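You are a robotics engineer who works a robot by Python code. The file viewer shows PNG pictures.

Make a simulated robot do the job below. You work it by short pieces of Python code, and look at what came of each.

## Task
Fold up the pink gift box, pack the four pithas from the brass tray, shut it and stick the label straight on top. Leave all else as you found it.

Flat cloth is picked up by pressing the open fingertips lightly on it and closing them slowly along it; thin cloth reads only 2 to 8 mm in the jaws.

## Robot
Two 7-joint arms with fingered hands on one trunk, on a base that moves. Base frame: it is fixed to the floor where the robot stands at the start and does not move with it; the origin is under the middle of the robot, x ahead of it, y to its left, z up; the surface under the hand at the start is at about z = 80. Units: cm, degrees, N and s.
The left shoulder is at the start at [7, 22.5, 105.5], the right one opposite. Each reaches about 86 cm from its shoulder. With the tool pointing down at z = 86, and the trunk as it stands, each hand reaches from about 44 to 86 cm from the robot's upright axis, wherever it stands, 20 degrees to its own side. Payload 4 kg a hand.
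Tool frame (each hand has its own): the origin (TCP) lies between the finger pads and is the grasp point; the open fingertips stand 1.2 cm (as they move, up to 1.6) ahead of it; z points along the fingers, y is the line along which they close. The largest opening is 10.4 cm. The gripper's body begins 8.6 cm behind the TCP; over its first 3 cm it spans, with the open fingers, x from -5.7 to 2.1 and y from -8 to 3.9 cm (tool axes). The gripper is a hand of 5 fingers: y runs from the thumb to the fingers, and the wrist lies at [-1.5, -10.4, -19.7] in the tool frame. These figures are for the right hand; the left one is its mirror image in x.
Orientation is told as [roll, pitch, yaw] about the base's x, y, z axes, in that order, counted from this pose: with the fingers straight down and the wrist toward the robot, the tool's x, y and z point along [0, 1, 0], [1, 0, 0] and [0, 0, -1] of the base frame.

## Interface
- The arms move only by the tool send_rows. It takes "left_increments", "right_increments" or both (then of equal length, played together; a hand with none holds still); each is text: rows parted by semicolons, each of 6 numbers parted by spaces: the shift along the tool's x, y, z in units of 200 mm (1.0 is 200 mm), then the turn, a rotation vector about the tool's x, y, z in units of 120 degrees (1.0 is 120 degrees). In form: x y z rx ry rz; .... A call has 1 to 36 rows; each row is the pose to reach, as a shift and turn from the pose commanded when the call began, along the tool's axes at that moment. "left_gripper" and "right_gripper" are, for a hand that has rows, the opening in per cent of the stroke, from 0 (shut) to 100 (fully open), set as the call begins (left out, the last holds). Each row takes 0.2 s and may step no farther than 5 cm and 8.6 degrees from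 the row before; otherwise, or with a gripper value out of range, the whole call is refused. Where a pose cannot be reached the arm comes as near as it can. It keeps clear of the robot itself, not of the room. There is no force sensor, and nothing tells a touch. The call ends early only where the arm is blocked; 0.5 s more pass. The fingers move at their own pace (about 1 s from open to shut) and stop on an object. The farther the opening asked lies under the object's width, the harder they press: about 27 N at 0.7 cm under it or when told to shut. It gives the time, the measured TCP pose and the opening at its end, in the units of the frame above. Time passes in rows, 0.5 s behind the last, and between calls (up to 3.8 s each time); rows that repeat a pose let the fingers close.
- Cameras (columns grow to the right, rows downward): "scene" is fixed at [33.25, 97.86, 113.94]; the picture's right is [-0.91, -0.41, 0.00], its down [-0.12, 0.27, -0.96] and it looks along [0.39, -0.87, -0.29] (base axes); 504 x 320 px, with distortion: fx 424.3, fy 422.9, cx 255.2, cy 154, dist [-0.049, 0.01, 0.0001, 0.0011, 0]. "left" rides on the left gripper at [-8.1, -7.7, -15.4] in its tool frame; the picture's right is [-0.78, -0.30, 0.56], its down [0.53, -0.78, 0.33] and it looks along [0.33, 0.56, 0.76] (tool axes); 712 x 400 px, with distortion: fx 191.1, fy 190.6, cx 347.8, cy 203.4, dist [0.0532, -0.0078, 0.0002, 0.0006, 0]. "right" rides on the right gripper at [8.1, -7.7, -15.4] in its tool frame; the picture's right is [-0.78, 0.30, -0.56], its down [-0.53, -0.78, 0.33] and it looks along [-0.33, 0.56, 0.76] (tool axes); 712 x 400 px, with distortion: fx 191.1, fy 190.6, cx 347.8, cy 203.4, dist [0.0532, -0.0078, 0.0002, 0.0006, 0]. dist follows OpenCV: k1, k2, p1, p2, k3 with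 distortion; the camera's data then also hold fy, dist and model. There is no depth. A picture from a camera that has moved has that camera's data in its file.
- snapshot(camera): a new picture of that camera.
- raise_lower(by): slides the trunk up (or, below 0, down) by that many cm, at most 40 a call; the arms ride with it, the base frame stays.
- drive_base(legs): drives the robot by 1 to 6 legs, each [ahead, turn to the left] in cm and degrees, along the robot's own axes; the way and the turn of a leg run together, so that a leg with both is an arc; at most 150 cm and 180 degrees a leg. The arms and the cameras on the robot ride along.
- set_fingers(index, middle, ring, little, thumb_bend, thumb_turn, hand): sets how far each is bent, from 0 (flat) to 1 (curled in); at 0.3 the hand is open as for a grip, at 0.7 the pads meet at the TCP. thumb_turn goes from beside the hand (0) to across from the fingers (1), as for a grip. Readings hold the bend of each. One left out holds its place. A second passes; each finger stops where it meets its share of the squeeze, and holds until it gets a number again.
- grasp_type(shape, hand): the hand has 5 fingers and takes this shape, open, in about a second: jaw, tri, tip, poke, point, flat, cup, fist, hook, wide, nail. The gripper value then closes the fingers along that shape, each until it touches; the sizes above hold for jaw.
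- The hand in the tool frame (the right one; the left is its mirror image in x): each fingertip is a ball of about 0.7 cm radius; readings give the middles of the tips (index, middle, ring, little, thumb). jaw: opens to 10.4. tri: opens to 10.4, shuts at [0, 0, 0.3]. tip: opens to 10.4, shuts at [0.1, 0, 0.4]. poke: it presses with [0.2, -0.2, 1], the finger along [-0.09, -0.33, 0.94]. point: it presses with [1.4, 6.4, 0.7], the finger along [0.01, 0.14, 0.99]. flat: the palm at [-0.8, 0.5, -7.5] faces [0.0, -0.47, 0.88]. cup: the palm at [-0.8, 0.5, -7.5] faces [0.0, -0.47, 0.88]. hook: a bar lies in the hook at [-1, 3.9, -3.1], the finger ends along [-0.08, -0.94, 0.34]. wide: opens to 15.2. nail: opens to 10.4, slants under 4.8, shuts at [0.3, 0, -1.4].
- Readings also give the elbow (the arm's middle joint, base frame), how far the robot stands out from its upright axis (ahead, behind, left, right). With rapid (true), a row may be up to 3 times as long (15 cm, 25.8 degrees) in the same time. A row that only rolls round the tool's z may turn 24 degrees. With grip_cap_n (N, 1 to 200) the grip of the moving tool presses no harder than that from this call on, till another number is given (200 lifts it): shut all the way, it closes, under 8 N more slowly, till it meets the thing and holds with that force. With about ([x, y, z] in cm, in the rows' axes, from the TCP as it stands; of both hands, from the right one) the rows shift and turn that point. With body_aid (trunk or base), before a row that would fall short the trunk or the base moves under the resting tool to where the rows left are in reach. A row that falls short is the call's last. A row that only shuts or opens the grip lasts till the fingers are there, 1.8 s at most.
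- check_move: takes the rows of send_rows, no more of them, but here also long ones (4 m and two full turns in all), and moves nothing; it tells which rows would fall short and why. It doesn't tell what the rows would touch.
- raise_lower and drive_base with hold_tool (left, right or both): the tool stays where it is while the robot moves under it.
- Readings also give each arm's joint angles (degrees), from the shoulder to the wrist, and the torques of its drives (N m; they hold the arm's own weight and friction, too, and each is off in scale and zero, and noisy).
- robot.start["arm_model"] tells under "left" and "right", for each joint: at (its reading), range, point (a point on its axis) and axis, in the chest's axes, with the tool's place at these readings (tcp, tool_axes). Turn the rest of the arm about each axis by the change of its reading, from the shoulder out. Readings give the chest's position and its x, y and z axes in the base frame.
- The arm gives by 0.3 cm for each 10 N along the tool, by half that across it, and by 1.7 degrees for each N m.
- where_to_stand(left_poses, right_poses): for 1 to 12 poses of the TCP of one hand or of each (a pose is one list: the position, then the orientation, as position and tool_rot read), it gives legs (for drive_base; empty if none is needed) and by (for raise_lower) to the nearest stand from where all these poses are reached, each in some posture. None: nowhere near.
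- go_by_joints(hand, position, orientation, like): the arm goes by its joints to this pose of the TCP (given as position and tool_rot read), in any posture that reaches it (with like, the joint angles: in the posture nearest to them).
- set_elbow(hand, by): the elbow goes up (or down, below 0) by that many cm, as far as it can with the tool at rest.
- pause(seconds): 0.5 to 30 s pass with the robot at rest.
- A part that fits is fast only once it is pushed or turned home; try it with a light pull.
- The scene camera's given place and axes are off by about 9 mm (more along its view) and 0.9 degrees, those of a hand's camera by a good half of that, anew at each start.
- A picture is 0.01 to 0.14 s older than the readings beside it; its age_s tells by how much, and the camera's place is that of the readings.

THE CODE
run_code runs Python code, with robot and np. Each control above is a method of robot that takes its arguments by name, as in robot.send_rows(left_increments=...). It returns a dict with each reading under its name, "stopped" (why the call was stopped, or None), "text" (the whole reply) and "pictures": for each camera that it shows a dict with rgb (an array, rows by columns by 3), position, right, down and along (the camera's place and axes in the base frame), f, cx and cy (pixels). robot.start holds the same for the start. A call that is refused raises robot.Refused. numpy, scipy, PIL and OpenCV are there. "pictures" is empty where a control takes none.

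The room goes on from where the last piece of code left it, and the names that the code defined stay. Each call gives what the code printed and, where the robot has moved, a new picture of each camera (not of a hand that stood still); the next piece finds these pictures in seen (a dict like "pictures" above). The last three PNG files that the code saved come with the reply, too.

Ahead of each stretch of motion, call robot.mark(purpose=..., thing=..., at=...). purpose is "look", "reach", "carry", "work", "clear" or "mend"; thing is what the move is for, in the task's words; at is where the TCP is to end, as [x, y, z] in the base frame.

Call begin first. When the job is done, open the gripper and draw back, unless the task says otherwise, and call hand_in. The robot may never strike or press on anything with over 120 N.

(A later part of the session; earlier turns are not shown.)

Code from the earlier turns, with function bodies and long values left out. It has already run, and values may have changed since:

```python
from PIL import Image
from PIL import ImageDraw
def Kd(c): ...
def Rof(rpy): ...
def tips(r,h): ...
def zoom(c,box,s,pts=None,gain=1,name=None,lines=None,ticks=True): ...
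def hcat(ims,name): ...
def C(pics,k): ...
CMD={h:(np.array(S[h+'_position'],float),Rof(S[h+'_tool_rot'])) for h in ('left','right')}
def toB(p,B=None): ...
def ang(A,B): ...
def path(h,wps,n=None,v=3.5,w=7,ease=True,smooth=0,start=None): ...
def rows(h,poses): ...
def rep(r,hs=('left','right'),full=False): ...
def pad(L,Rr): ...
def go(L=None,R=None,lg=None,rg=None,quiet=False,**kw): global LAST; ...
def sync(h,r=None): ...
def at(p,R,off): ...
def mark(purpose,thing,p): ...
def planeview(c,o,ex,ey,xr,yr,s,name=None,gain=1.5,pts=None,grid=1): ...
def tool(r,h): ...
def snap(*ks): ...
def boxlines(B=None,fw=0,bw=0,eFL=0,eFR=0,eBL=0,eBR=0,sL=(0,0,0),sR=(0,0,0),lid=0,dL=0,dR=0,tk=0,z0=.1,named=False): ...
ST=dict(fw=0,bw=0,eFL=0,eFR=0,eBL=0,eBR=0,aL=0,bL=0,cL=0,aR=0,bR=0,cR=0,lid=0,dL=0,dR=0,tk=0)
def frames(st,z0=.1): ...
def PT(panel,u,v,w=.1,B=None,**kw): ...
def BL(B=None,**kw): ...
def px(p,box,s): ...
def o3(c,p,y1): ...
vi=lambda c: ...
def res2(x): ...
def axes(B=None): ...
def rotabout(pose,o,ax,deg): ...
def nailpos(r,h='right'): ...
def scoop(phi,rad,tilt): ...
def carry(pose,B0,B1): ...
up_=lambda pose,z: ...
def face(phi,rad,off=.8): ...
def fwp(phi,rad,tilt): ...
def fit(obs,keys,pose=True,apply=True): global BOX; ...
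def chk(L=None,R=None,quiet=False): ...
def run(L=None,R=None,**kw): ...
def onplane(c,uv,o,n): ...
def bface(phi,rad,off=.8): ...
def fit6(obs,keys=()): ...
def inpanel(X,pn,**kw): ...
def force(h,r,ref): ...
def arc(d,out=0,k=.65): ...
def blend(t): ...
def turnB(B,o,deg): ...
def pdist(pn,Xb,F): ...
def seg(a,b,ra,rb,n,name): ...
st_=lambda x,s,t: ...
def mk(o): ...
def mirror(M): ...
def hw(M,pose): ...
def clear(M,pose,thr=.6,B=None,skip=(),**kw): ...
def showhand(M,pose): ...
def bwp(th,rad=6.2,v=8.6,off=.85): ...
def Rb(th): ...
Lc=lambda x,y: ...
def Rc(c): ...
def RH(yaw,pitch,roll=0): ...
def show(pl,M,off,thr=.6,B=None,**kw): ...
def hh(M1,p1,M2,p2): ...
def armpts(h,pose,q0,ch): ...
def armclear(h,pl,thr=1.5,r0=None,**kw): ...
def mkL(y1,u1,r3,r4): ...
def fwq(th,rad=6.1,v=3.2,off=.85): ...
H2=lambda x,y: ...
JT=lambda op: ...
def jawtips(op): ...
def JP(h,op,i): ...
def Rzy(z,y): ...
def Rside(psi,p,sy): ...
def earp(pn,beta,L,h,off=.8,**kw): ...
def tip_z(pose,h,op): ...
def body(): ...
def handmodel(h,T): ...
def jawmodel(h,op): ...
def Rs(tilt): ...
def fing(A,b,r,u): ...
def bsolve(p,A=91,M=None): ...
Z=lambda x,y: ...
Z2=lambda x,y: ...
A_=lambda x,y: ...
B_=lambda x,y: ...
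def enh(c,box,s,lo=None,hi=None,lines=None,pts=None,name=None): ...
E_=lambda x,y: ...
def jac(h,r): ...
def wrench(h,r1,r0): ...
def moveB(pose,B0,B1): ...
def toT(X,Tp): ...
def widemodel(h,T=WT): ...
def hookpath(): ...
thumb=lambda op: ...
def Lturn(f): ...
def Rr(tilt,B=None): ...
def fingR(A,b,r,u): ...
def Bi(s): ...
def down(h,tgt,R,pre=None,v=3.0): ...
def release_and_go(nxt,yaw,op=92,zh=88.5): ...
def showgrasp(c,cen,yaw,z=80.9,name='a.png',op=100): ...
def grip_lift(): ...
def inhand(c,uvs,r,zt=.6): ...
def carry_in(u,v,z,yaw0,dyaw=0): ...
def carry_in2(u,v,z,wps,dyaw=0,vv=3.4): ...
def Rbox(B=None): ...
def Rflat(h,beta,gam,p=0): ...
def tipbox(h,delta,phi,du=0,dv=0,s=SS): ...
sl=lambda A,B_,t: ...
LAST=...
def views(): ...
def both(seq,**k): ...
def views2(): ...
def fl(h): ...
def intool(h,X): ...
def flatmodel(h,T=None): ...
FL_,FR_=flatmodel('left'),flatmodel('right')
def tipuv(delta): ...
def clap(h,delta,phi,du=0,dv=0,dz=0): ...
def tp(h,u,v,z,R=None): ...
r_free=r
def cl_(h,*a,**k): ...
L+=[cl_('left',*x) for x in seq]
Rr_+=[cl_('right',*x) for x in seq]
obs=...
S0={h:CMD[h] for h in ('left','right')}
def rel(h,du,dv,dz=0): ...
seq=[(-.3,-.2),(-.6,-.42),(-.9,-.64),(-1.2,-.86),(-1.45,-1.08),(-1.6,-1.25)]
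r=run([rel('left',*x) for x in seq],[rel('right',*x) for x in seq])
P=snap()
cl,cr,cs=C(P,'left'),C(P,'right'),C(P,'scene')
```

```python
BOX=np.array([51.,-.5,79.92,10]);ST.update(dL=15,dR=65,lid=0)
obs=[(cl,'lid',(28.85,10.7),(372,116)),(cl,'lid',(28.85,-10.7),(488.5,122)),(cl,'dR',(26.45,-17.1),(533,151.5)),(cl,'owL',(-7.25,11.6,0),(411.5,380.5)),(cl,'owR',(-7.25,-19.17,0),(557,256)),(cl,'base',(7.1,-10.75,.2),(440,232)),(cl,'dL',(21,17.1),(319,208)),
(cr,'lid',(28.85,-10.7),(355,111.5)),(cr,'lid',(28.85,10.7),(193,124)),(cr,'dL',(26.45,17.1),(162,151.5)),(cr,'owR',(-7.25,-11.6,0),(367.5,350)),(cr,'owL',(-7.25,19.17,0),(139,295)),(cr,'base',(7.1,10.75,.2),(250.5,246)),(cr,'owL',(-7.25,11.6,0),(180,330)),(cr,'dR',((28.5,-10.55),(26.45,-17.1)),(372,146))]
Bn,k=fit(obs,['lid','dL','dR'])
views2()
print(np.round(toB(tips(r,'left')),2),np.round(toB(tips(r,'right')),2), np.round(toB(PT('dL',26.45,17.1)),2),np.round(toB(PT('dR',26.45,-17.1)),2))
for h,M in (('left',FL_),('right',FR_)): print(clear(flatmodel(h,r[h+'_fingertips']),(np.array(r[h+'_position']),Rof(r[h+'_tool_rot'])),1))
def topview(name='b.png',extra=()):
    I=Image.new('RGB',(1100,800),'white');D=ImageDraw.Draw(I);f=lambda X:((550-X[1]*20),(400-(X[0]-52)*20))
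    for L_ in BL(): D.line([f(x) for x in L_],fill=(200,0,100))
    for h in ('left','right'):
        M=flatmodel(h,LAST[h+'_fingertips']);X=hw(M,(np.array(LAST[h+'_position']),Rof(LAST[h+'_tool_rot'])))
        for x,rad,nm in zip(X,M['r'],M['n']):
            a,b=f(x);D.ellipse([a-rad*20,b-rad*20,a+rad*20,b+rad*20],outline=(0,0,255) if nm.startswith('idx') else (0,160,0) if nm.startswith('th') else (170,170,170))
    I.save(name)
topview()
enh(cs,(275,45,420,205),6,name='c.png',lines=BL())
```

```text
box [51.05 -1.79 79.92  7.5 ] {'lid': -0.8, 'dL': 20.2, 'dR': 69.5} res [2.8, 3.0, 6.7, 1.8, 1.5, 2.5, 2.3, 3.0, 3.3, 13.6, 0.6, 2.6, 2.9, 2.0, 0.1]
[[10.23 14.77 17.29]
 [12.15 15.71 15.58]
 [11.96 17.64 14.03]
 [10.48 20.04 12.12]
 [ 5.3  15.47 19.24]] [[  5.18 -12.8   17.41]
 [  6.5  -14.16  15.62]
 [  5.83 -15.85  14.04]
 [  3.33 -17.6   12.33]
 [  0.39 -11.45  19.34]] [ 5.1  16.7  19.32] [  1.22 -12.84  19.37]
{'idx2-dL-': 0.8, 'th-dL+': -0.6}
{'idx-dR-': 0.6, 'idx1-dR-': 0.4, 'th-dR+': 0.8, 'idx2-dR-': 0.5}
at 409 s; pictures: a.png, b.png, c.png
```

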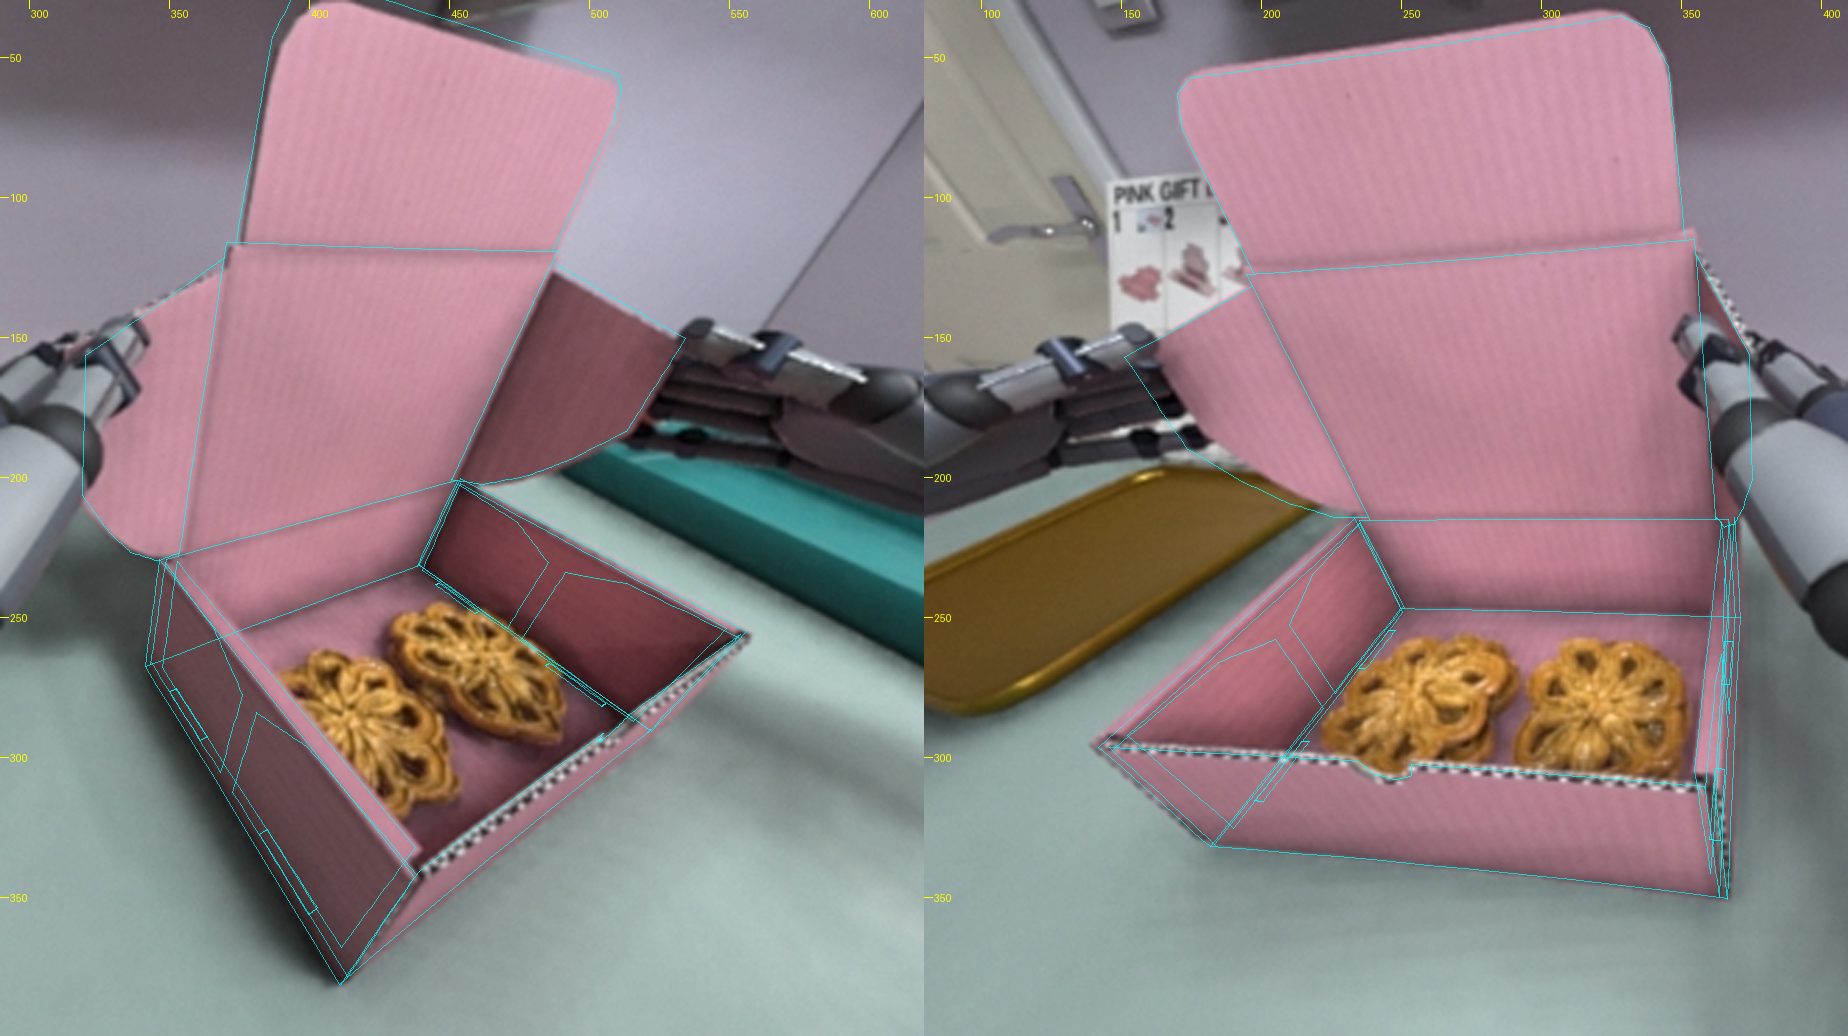

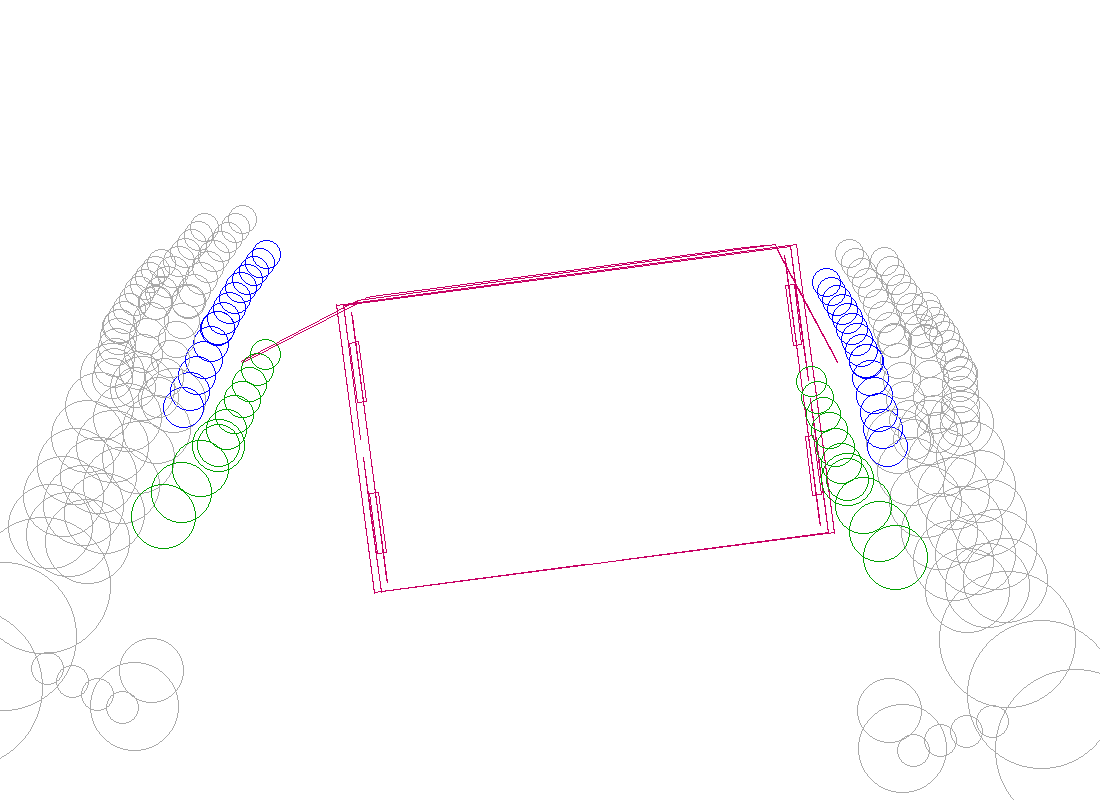

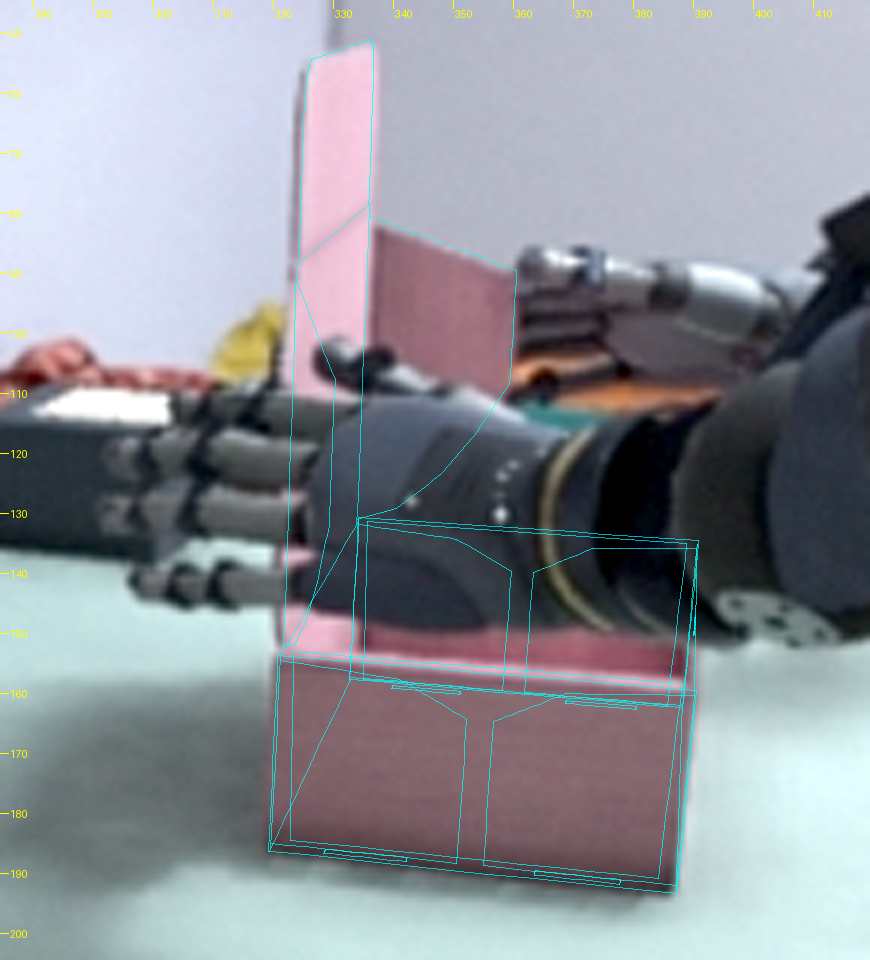

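```python
S0={h:CMD[h] for h in ('left','right')}
def relb(h,dx,dy,dz=0):
    sg=1 if h=='left' else -1
    return (S0[h][0]+np.array([dx,sg*dy,dz]),S0[h][1])
T_=np.array([.2,.45,.7,.9,1.0])
r=run([relb('left',-1.3*t,-1.4*t) for t in T_],[relb('right',0,-1.4*t) for t in T_])
P=snap(); cl,cr,cs=C(P,'left'),C(P,'right'),C(P,'scene')
views2()
```

```text
t 410.5 chest [-2.07, -0.01, 114.65]
left pos [49.81 12.12 91.51] err [-0.24  0.24  0.36] rot err [-0.52 -0.47  0.52] open 9.6 flat elbow [21.33, 51.0, 113.43]
   q [90.0, 63.0, -121.9, 120.2, 139.1, 23.0, -10.4] tq [11.5, -2.87, 6.82, 3.74, -0.71, 0.04, -0.1]
   bend [0.01, 0.0, 0.01, 0.06, 0.7, 0.0] tips [[-1.21, 9.51, -2.43], [1.02, 10.63, -1.87], [3.23, 9.67, -2.44], [5.38, 7.12, -3.02], [-4.12, 5.54, -4.71]]
   tips in box [[8.72, 13.87, 17.21], [10.61, 14.65, 15.67], [10.42, 16.57, 14.11], [8.73, 18.67, 12.07], [3.75, 14.39, 19.31]]
right pos [ 49.65 -10.57  91.59] err [-0.1  -0.25 -0.01] rot err [ 0.43  0.08 -0.86] open 0.03 flat elbow [8.78, -29.76, 82.43]
   q [3.0, 13.1, -3.0, 124.6, 40.7, -56.5, 27.8] tq [8.08, 1.16, -1.54, 5.5, 0.99, 1.46, -0.59]
   bend [0.0, 0.0, 0.0, 0.01, 0.71, 0.0] tips [[1.09, 9.67, -2.54], [-1.05, 10.62, -1.86], [-3.29, 9.84, -2.3], [-5.48, 7.35, -3.41], [4.08, 5.68, -4.66]]
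   tips in box [[5.24, -11.63, 17.24], [6.57, -12.86, 15.61], [5.89, -14.55, 14.03], [3.38, -16.28, 12.32], [0.48, -10.12, 19.35]]
at 411 s; pictures: scene, right, left, a.png
```

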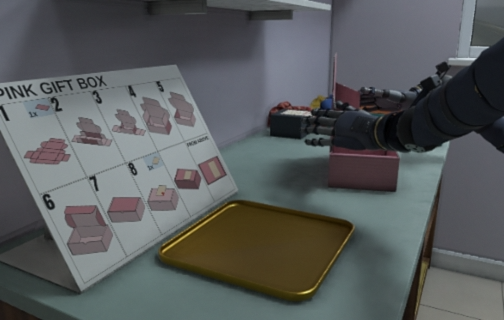

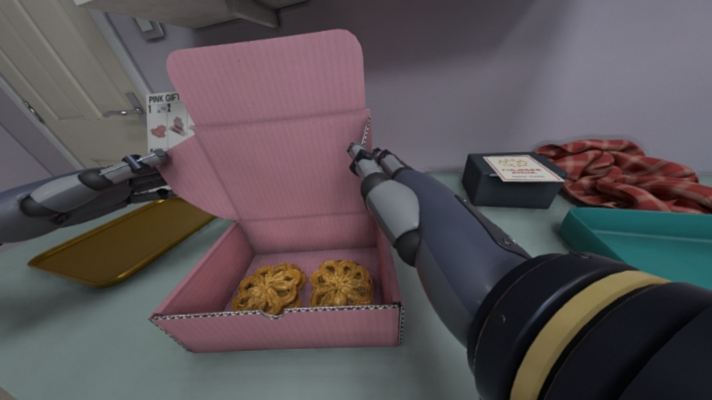

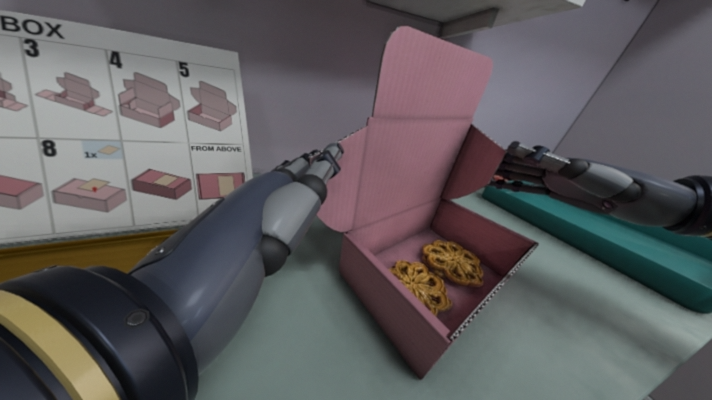

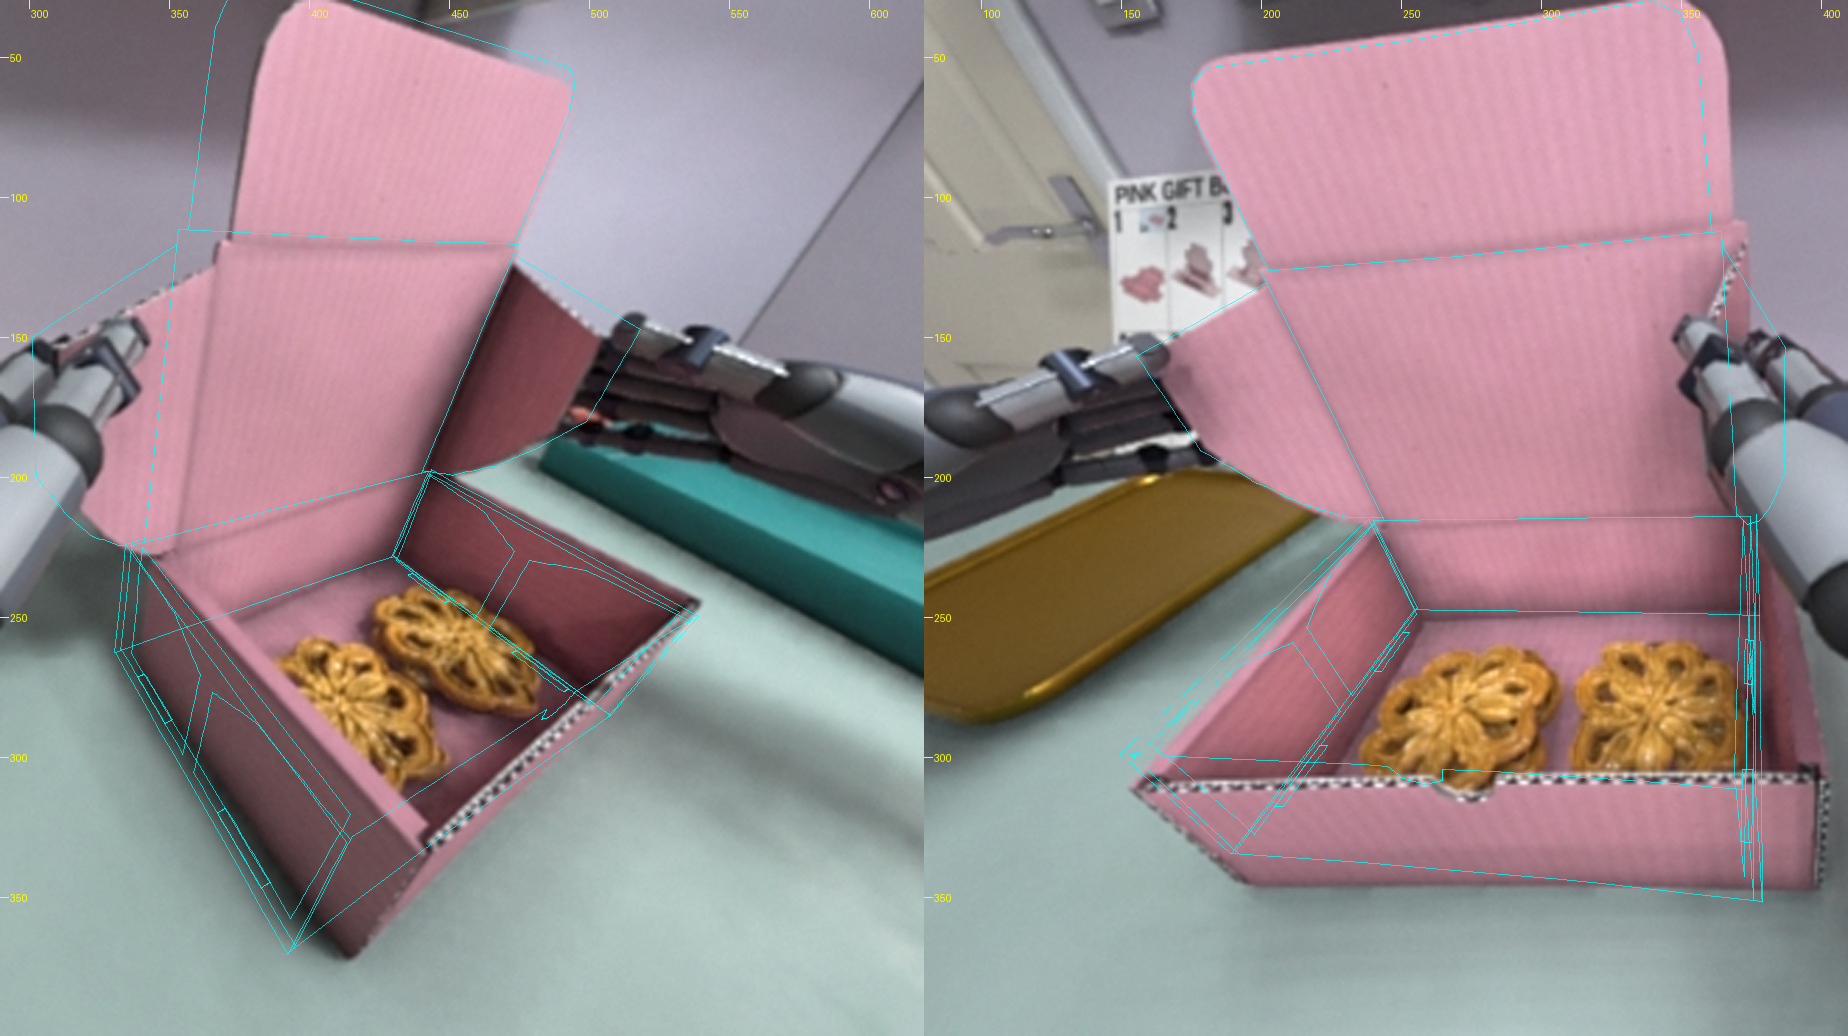

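```python
BOX=np.array([50.5,-3,79.92,13]);ST.update(dL=10,dR=105,lid=0)
obs=[(cl,'lid',(28.85,10.7),(368.5,115.5)),(cl,'lid',(28.85,-10.7),(473.5,118.5)),(cl,'dR',(26.45,-17.1),(504.5,150)),(cl,'owL',(-7.25,11.6,0),(414.5,372)),(cl,'owR',(-7.25,-19.17,0),(539.5,244)),(cl,'base',(7.1,-10.75,.2),(429,227)),(cl,'dL',((28.5,10.55),(26.45,17.1)),(345,137)),
(cr,'lid',(28.85,-10.7),(372,108)),(cr,'lid',(28.85,10.7),(196,126)),(cr,'dL',(26.45,17.1),(163,153)),(cr,'owR',(-7.25,-11.6,0),(401,346)),(cr,'owL',(-7.25,19.17,0),(153,311.5)),(cr,'base',(7.1,10.75,.2),(255,249.5)),(cr,'owL',(-7.25,11.6,0),(194,344.5)),(cr,'dR',((28.5,-10.55),(26.45,-17.1)),(362,140))]
Bn,k=fit(obs,['lid','dL','dR'])
views2()
print(np.round(toB(tips(r,'left')),2),np.round(toB(tips(r,'right')),2), np.round(toB(PT('dL',26.45,17.1)),2),np.round(toB(PT('dR',26.45,-17.1)),2))
for h,M in (('left',FL_),('right',FR_)): print(clear(flatmodel(h,r[h+'_fingertips']),(np.array(r[h+'_position']),Rof(r[h+'_tool_rot'])),1))
topview()
hcat([enh(cr,(110,115,230,215),7),enh(cl,(460,110,580,210),7)],'c.png')
```

```text
box [50.97 -3.24 79.92 12.01] {'lid': 0.6, 'dL': -4.3, 'dR': 112.7} res [2.0, 4.4, 5.3, 0.7, 2.0, 0.4, 9.1, 2.6, 2.0, 2.7, 2.6, 1.7, 5.0, 2.5, 4.5]
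[[10.17 14.54 17.21]
 [12.11 15.16 15.67]
 [12.07 17.09 14.11]
 [10.55 19.32 12.07]
 [ 5.25 15.45 19.31]] [[  4.69 -10.61  17.24]
 [  5.92 -11.94  15.61]
 [  5.11 -13.57  14.03]
 [  2.47 -15.1   12.32]
 [  0.06  -8.73  19.35]] [ 7.56 17.08 19.31] [ 1.02 -8.03 19.22]
{'idx-dL-': 0.4, 'idx1-dL+': -0.7, 'mid1-dL-': 1.0, 'idx2-dL+': -0.1, 'mid2-dL-': 1.0}
{'idx-dR-': 0.2, 'th-dR-': 0.3, 'mid-dR-': 0.9}
at 411 s; pictures: a.png, b.png, c.png
```

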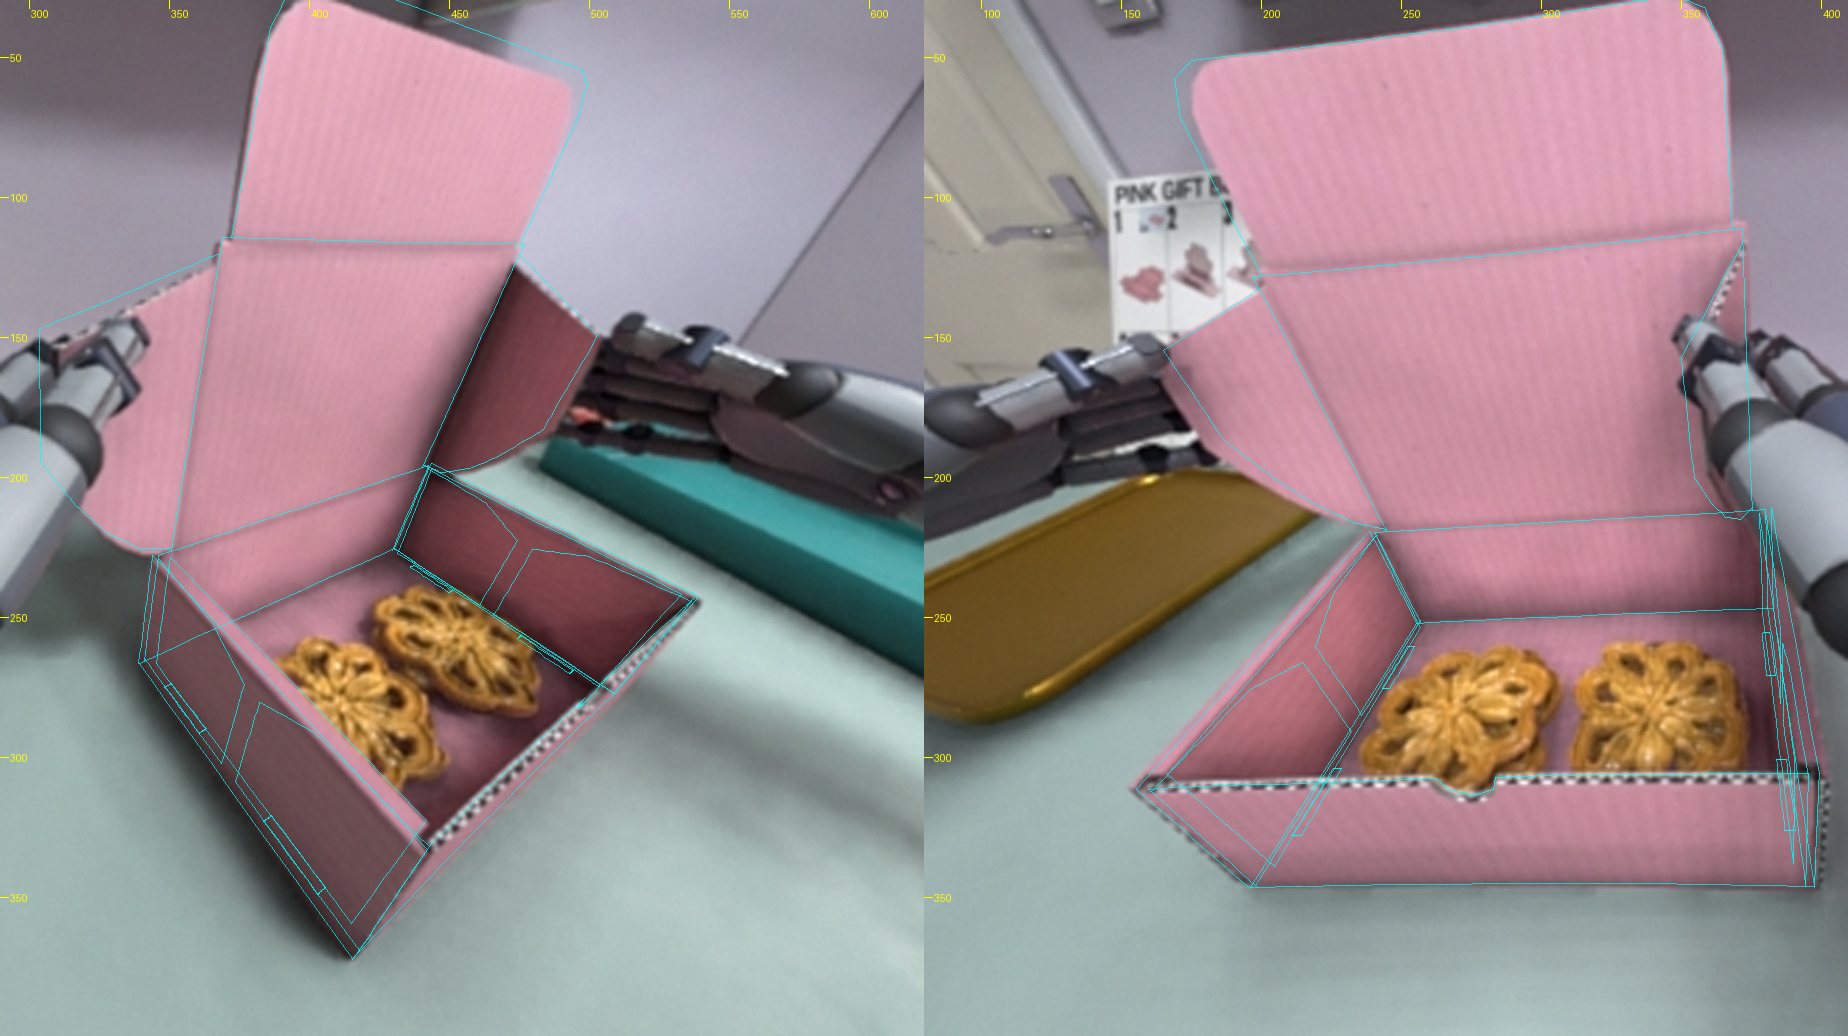

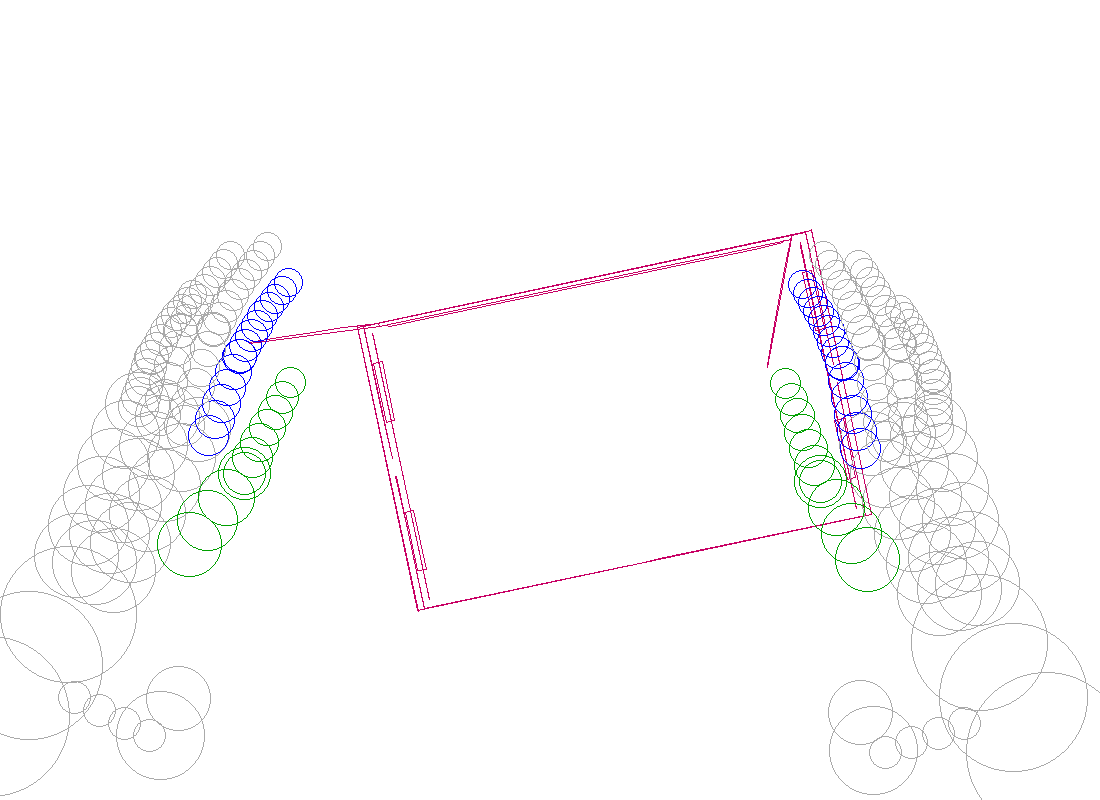

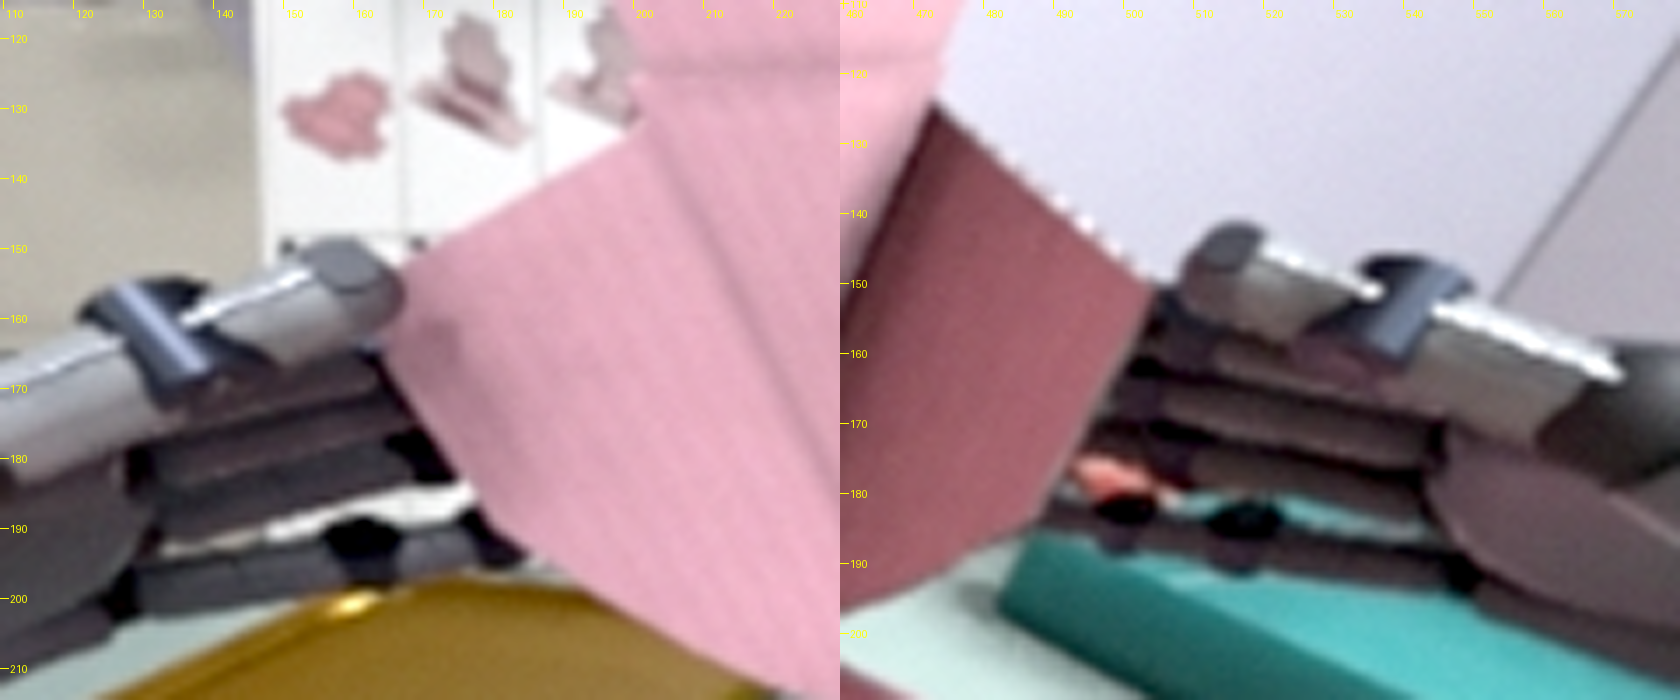

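```python
S0={h:CMD[h] for h in ('left','right')}
T_=np.array([.25,.55,.85,1.0])
r=run([relb('left',-.7*t,-1.2*t) for t in T_],[relb('right',0,-1.8*t) for t in T_])
P=snap(); cl,cr,cs=C(P,'left'),C(P,'right'),C(P,'scene')
views2()
```

```text
t 412.2 chest [-2.07, 0.0, 114.65]
left pos [49.07 10.59 91.18] err [-0.28 -0.09  0.03] rot err [-0.43 -0.47  0.16] open 9.6 flat elbow [22.27, 50.73, 113.91]
   q [90.7, 61.4, -123.2, 121.7, 141.4, 25.5, -12.5] tq [11.82, -2.57, 6.75, 2.5, -0.58, 0.18, 0.01]
   bend [0.01, 0.0, 0.01, 0.02, 0.32, 0.0] tips [[-1.21, 9.51, -2.43], [1.02, 10.63, -1.87], [3.23, 9.67, -2.44], [5.37, 7.36, -3.32], [-4.07, 5.71, -4.72]]
   tips in box [[9.12, 13.13, 16.88], [11.06, 13.75, 15.34], [11.04, 15.68, 13.79], [9.73, 18.1, 12.02], [4.38, 14.07, 19.01]]
right pos [49.72 -8.69 91.54] err [-0.03 -0.17 -0.06] rot err [ 0.33 -0.01 -0.59] open 0.03 flat elbow [9.12, -28.36, 82.33]
   q [3.6, 11.0, -5.3, 124.8, 37.4, -56.8, 28.7] tq [8.2, 0.76, -0.62, 5.58, 0.78, 1.31, -0.47]
   bend [0.01, 0.0, 0.0, 0.01, 0.71, 0.0] tips [[1.32, 9.52, -2.33], [-1.05, 10.62, -1.86], [-3.29, 9.84, -2.3], [-5.38, 7.39, -3.34], [4.08, 5.68, -4.66]]
   tips in box [[5.11, -8.4, 17.19], [6.4, -10.07, 15.59], [5.6, -11.7, 14.0], [3.03, -13.15, 12.34], [0.52, -6.88, 19.31]]
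at 412 s; pictures: scene, right, left, a.png
```

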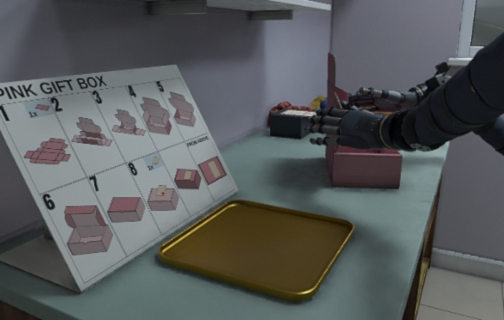

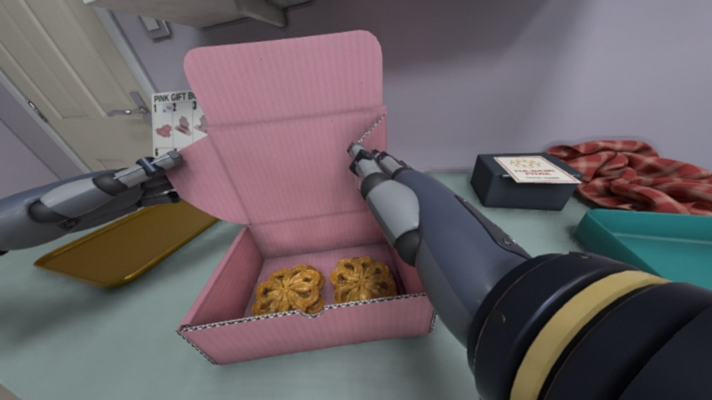

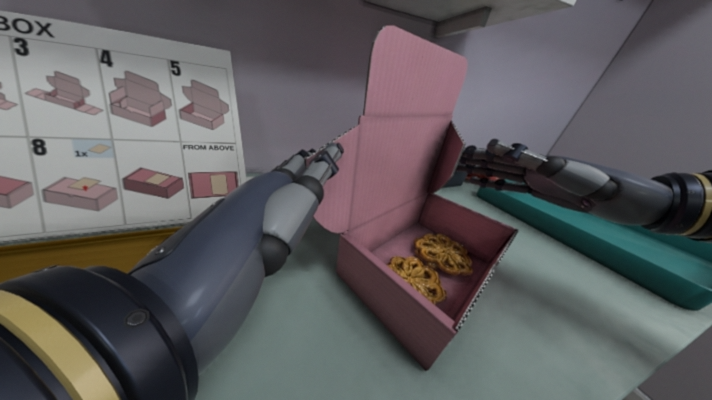

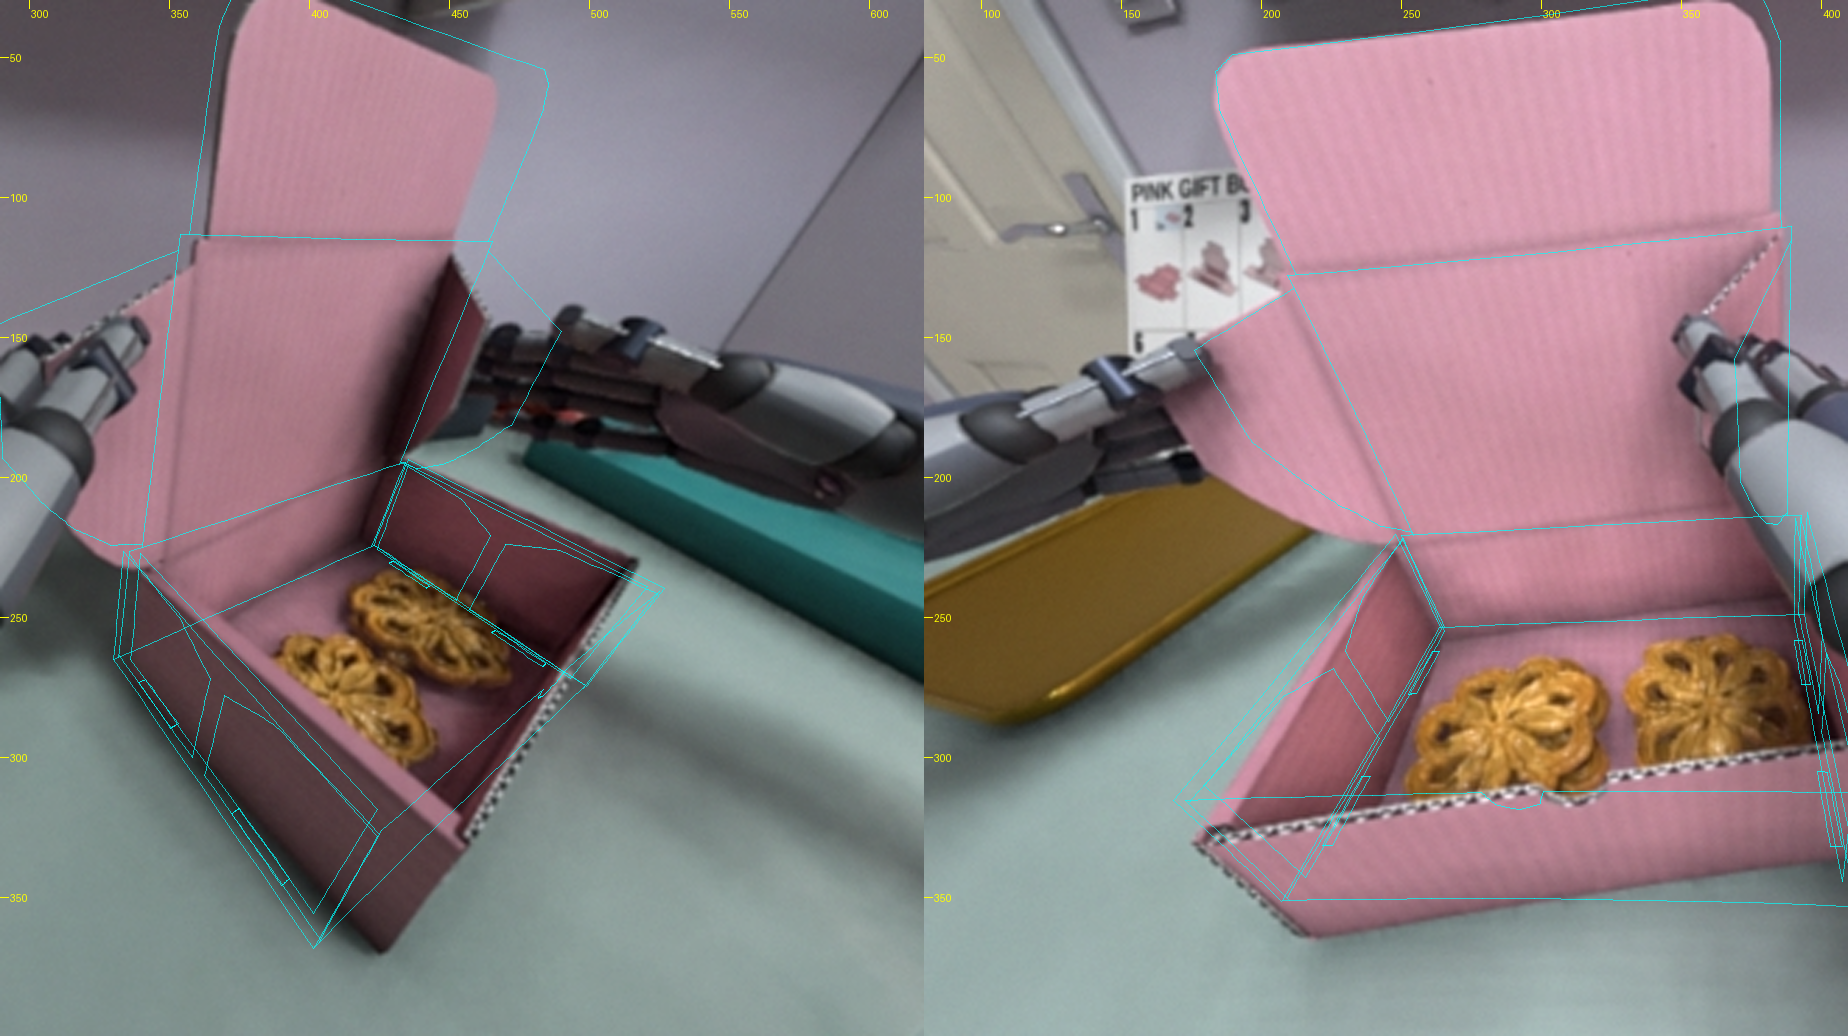

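```python
BOX=np.array([52,-4,79.92,20]);ST.update(dL=25,dR=135,lid=0)
obs=[(cl,'lid',(28.85,10.7),(360,115)),(cl,'lid',(28.85,-10.7),(451.5,116)),(cl,'dR',(26.45,-17.1),(464,144)),(cl,'owL',(-7.25,11.6,0),(425.5,369.5)),(cl,'owR',(-7.25,-19.17,0),(517.5,229.5)),(cl,'base',(7.1,-10.75,.2),(418,221.5)),(cl,'dL',((28.5,10.55),(26.45,17.1)),(335,140)),
(cr,'lid',(28.85,-10.7),(386,105.5)),(cr,'lid',(28.85,10.7),(207,126.5)),(cr,'dL',((21,17.1),(26.45,17.1)),(170,180)),(cr,'owL',(-7.25,19.17,0),(175.5,331)),(cr,'base',(7.1,10.75,.2),(263,257)),(cr,'owL',(-7.25,11.6,0),(215,364.5)),(cr,'dR',((28.5,-10.55),(26.45,-17.1)),(360,141)),(cr,'owR',(-7.25,-11.6,0),(431,335))]
Bn,k=fit(obs,['lid','dL','dR'])
def views2():
    a=zoom(cl,(290,20,620,400),2.7,lines=BL(),gain=1.3); b=zoom(cr,(110,20,460,400),2.7,lines=BL(),gain=1.3); hcat([a,b],'a.png')
views2()
print(np.round(toB(tips(r,'left')),2),np.round(toB(tips(r,'right')),2), np.round(toB(PT('dL',26.45,17.1)),2),np.round(toB(PT('dR',26.45,-17.1)),2))
for h,M in (('left',FL_),('right',FR_)): print(clear(flatmodel(h,r[h+'_fingertips']),(np.array(r[h+'_position']),Rof(r[h+'_tool_rot'])),1))
topview()
enh(cs,(285,45,420,205),6,name='c.png',lines=BL())
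```

```text
box [51.3  -4.26 79.92 19.41] {'lid': -2.3, 'dL': 21.9, 'dR': 136.3} res [2.8, 3.0, 7.3, 0.6, 0.8, 1.7, 0.4, 3.0, 2.4, 4.4, 1.5, 3.9, 2.1, 3.8, 0.7]
[[10.77 12.93 16.88]
 [12.77 13.29 15.34]
 [13.   15.21 13.79]
 [12.02 17.78 12.02]
 [ 6.19 14.47 19.01]] [[  4.02  -7.9   17.19]
 [  5.09  -9.73  15.59]
 [  4.08 -11.25  14.  ]
 [  1.35 -12.35  12.34]
 [ -0.33  -5.81  19.31]] [ 5.23 16.63 19.38] [ 3.15 -5.81 19.46]
{'idx2-dL-': 0.8, 'th-dL-': -0.8}
{'idx-dR-': -0.0, 'mid-dR-': 0.4}
at 412 s; pictures: a.png, b.png, c.png
```

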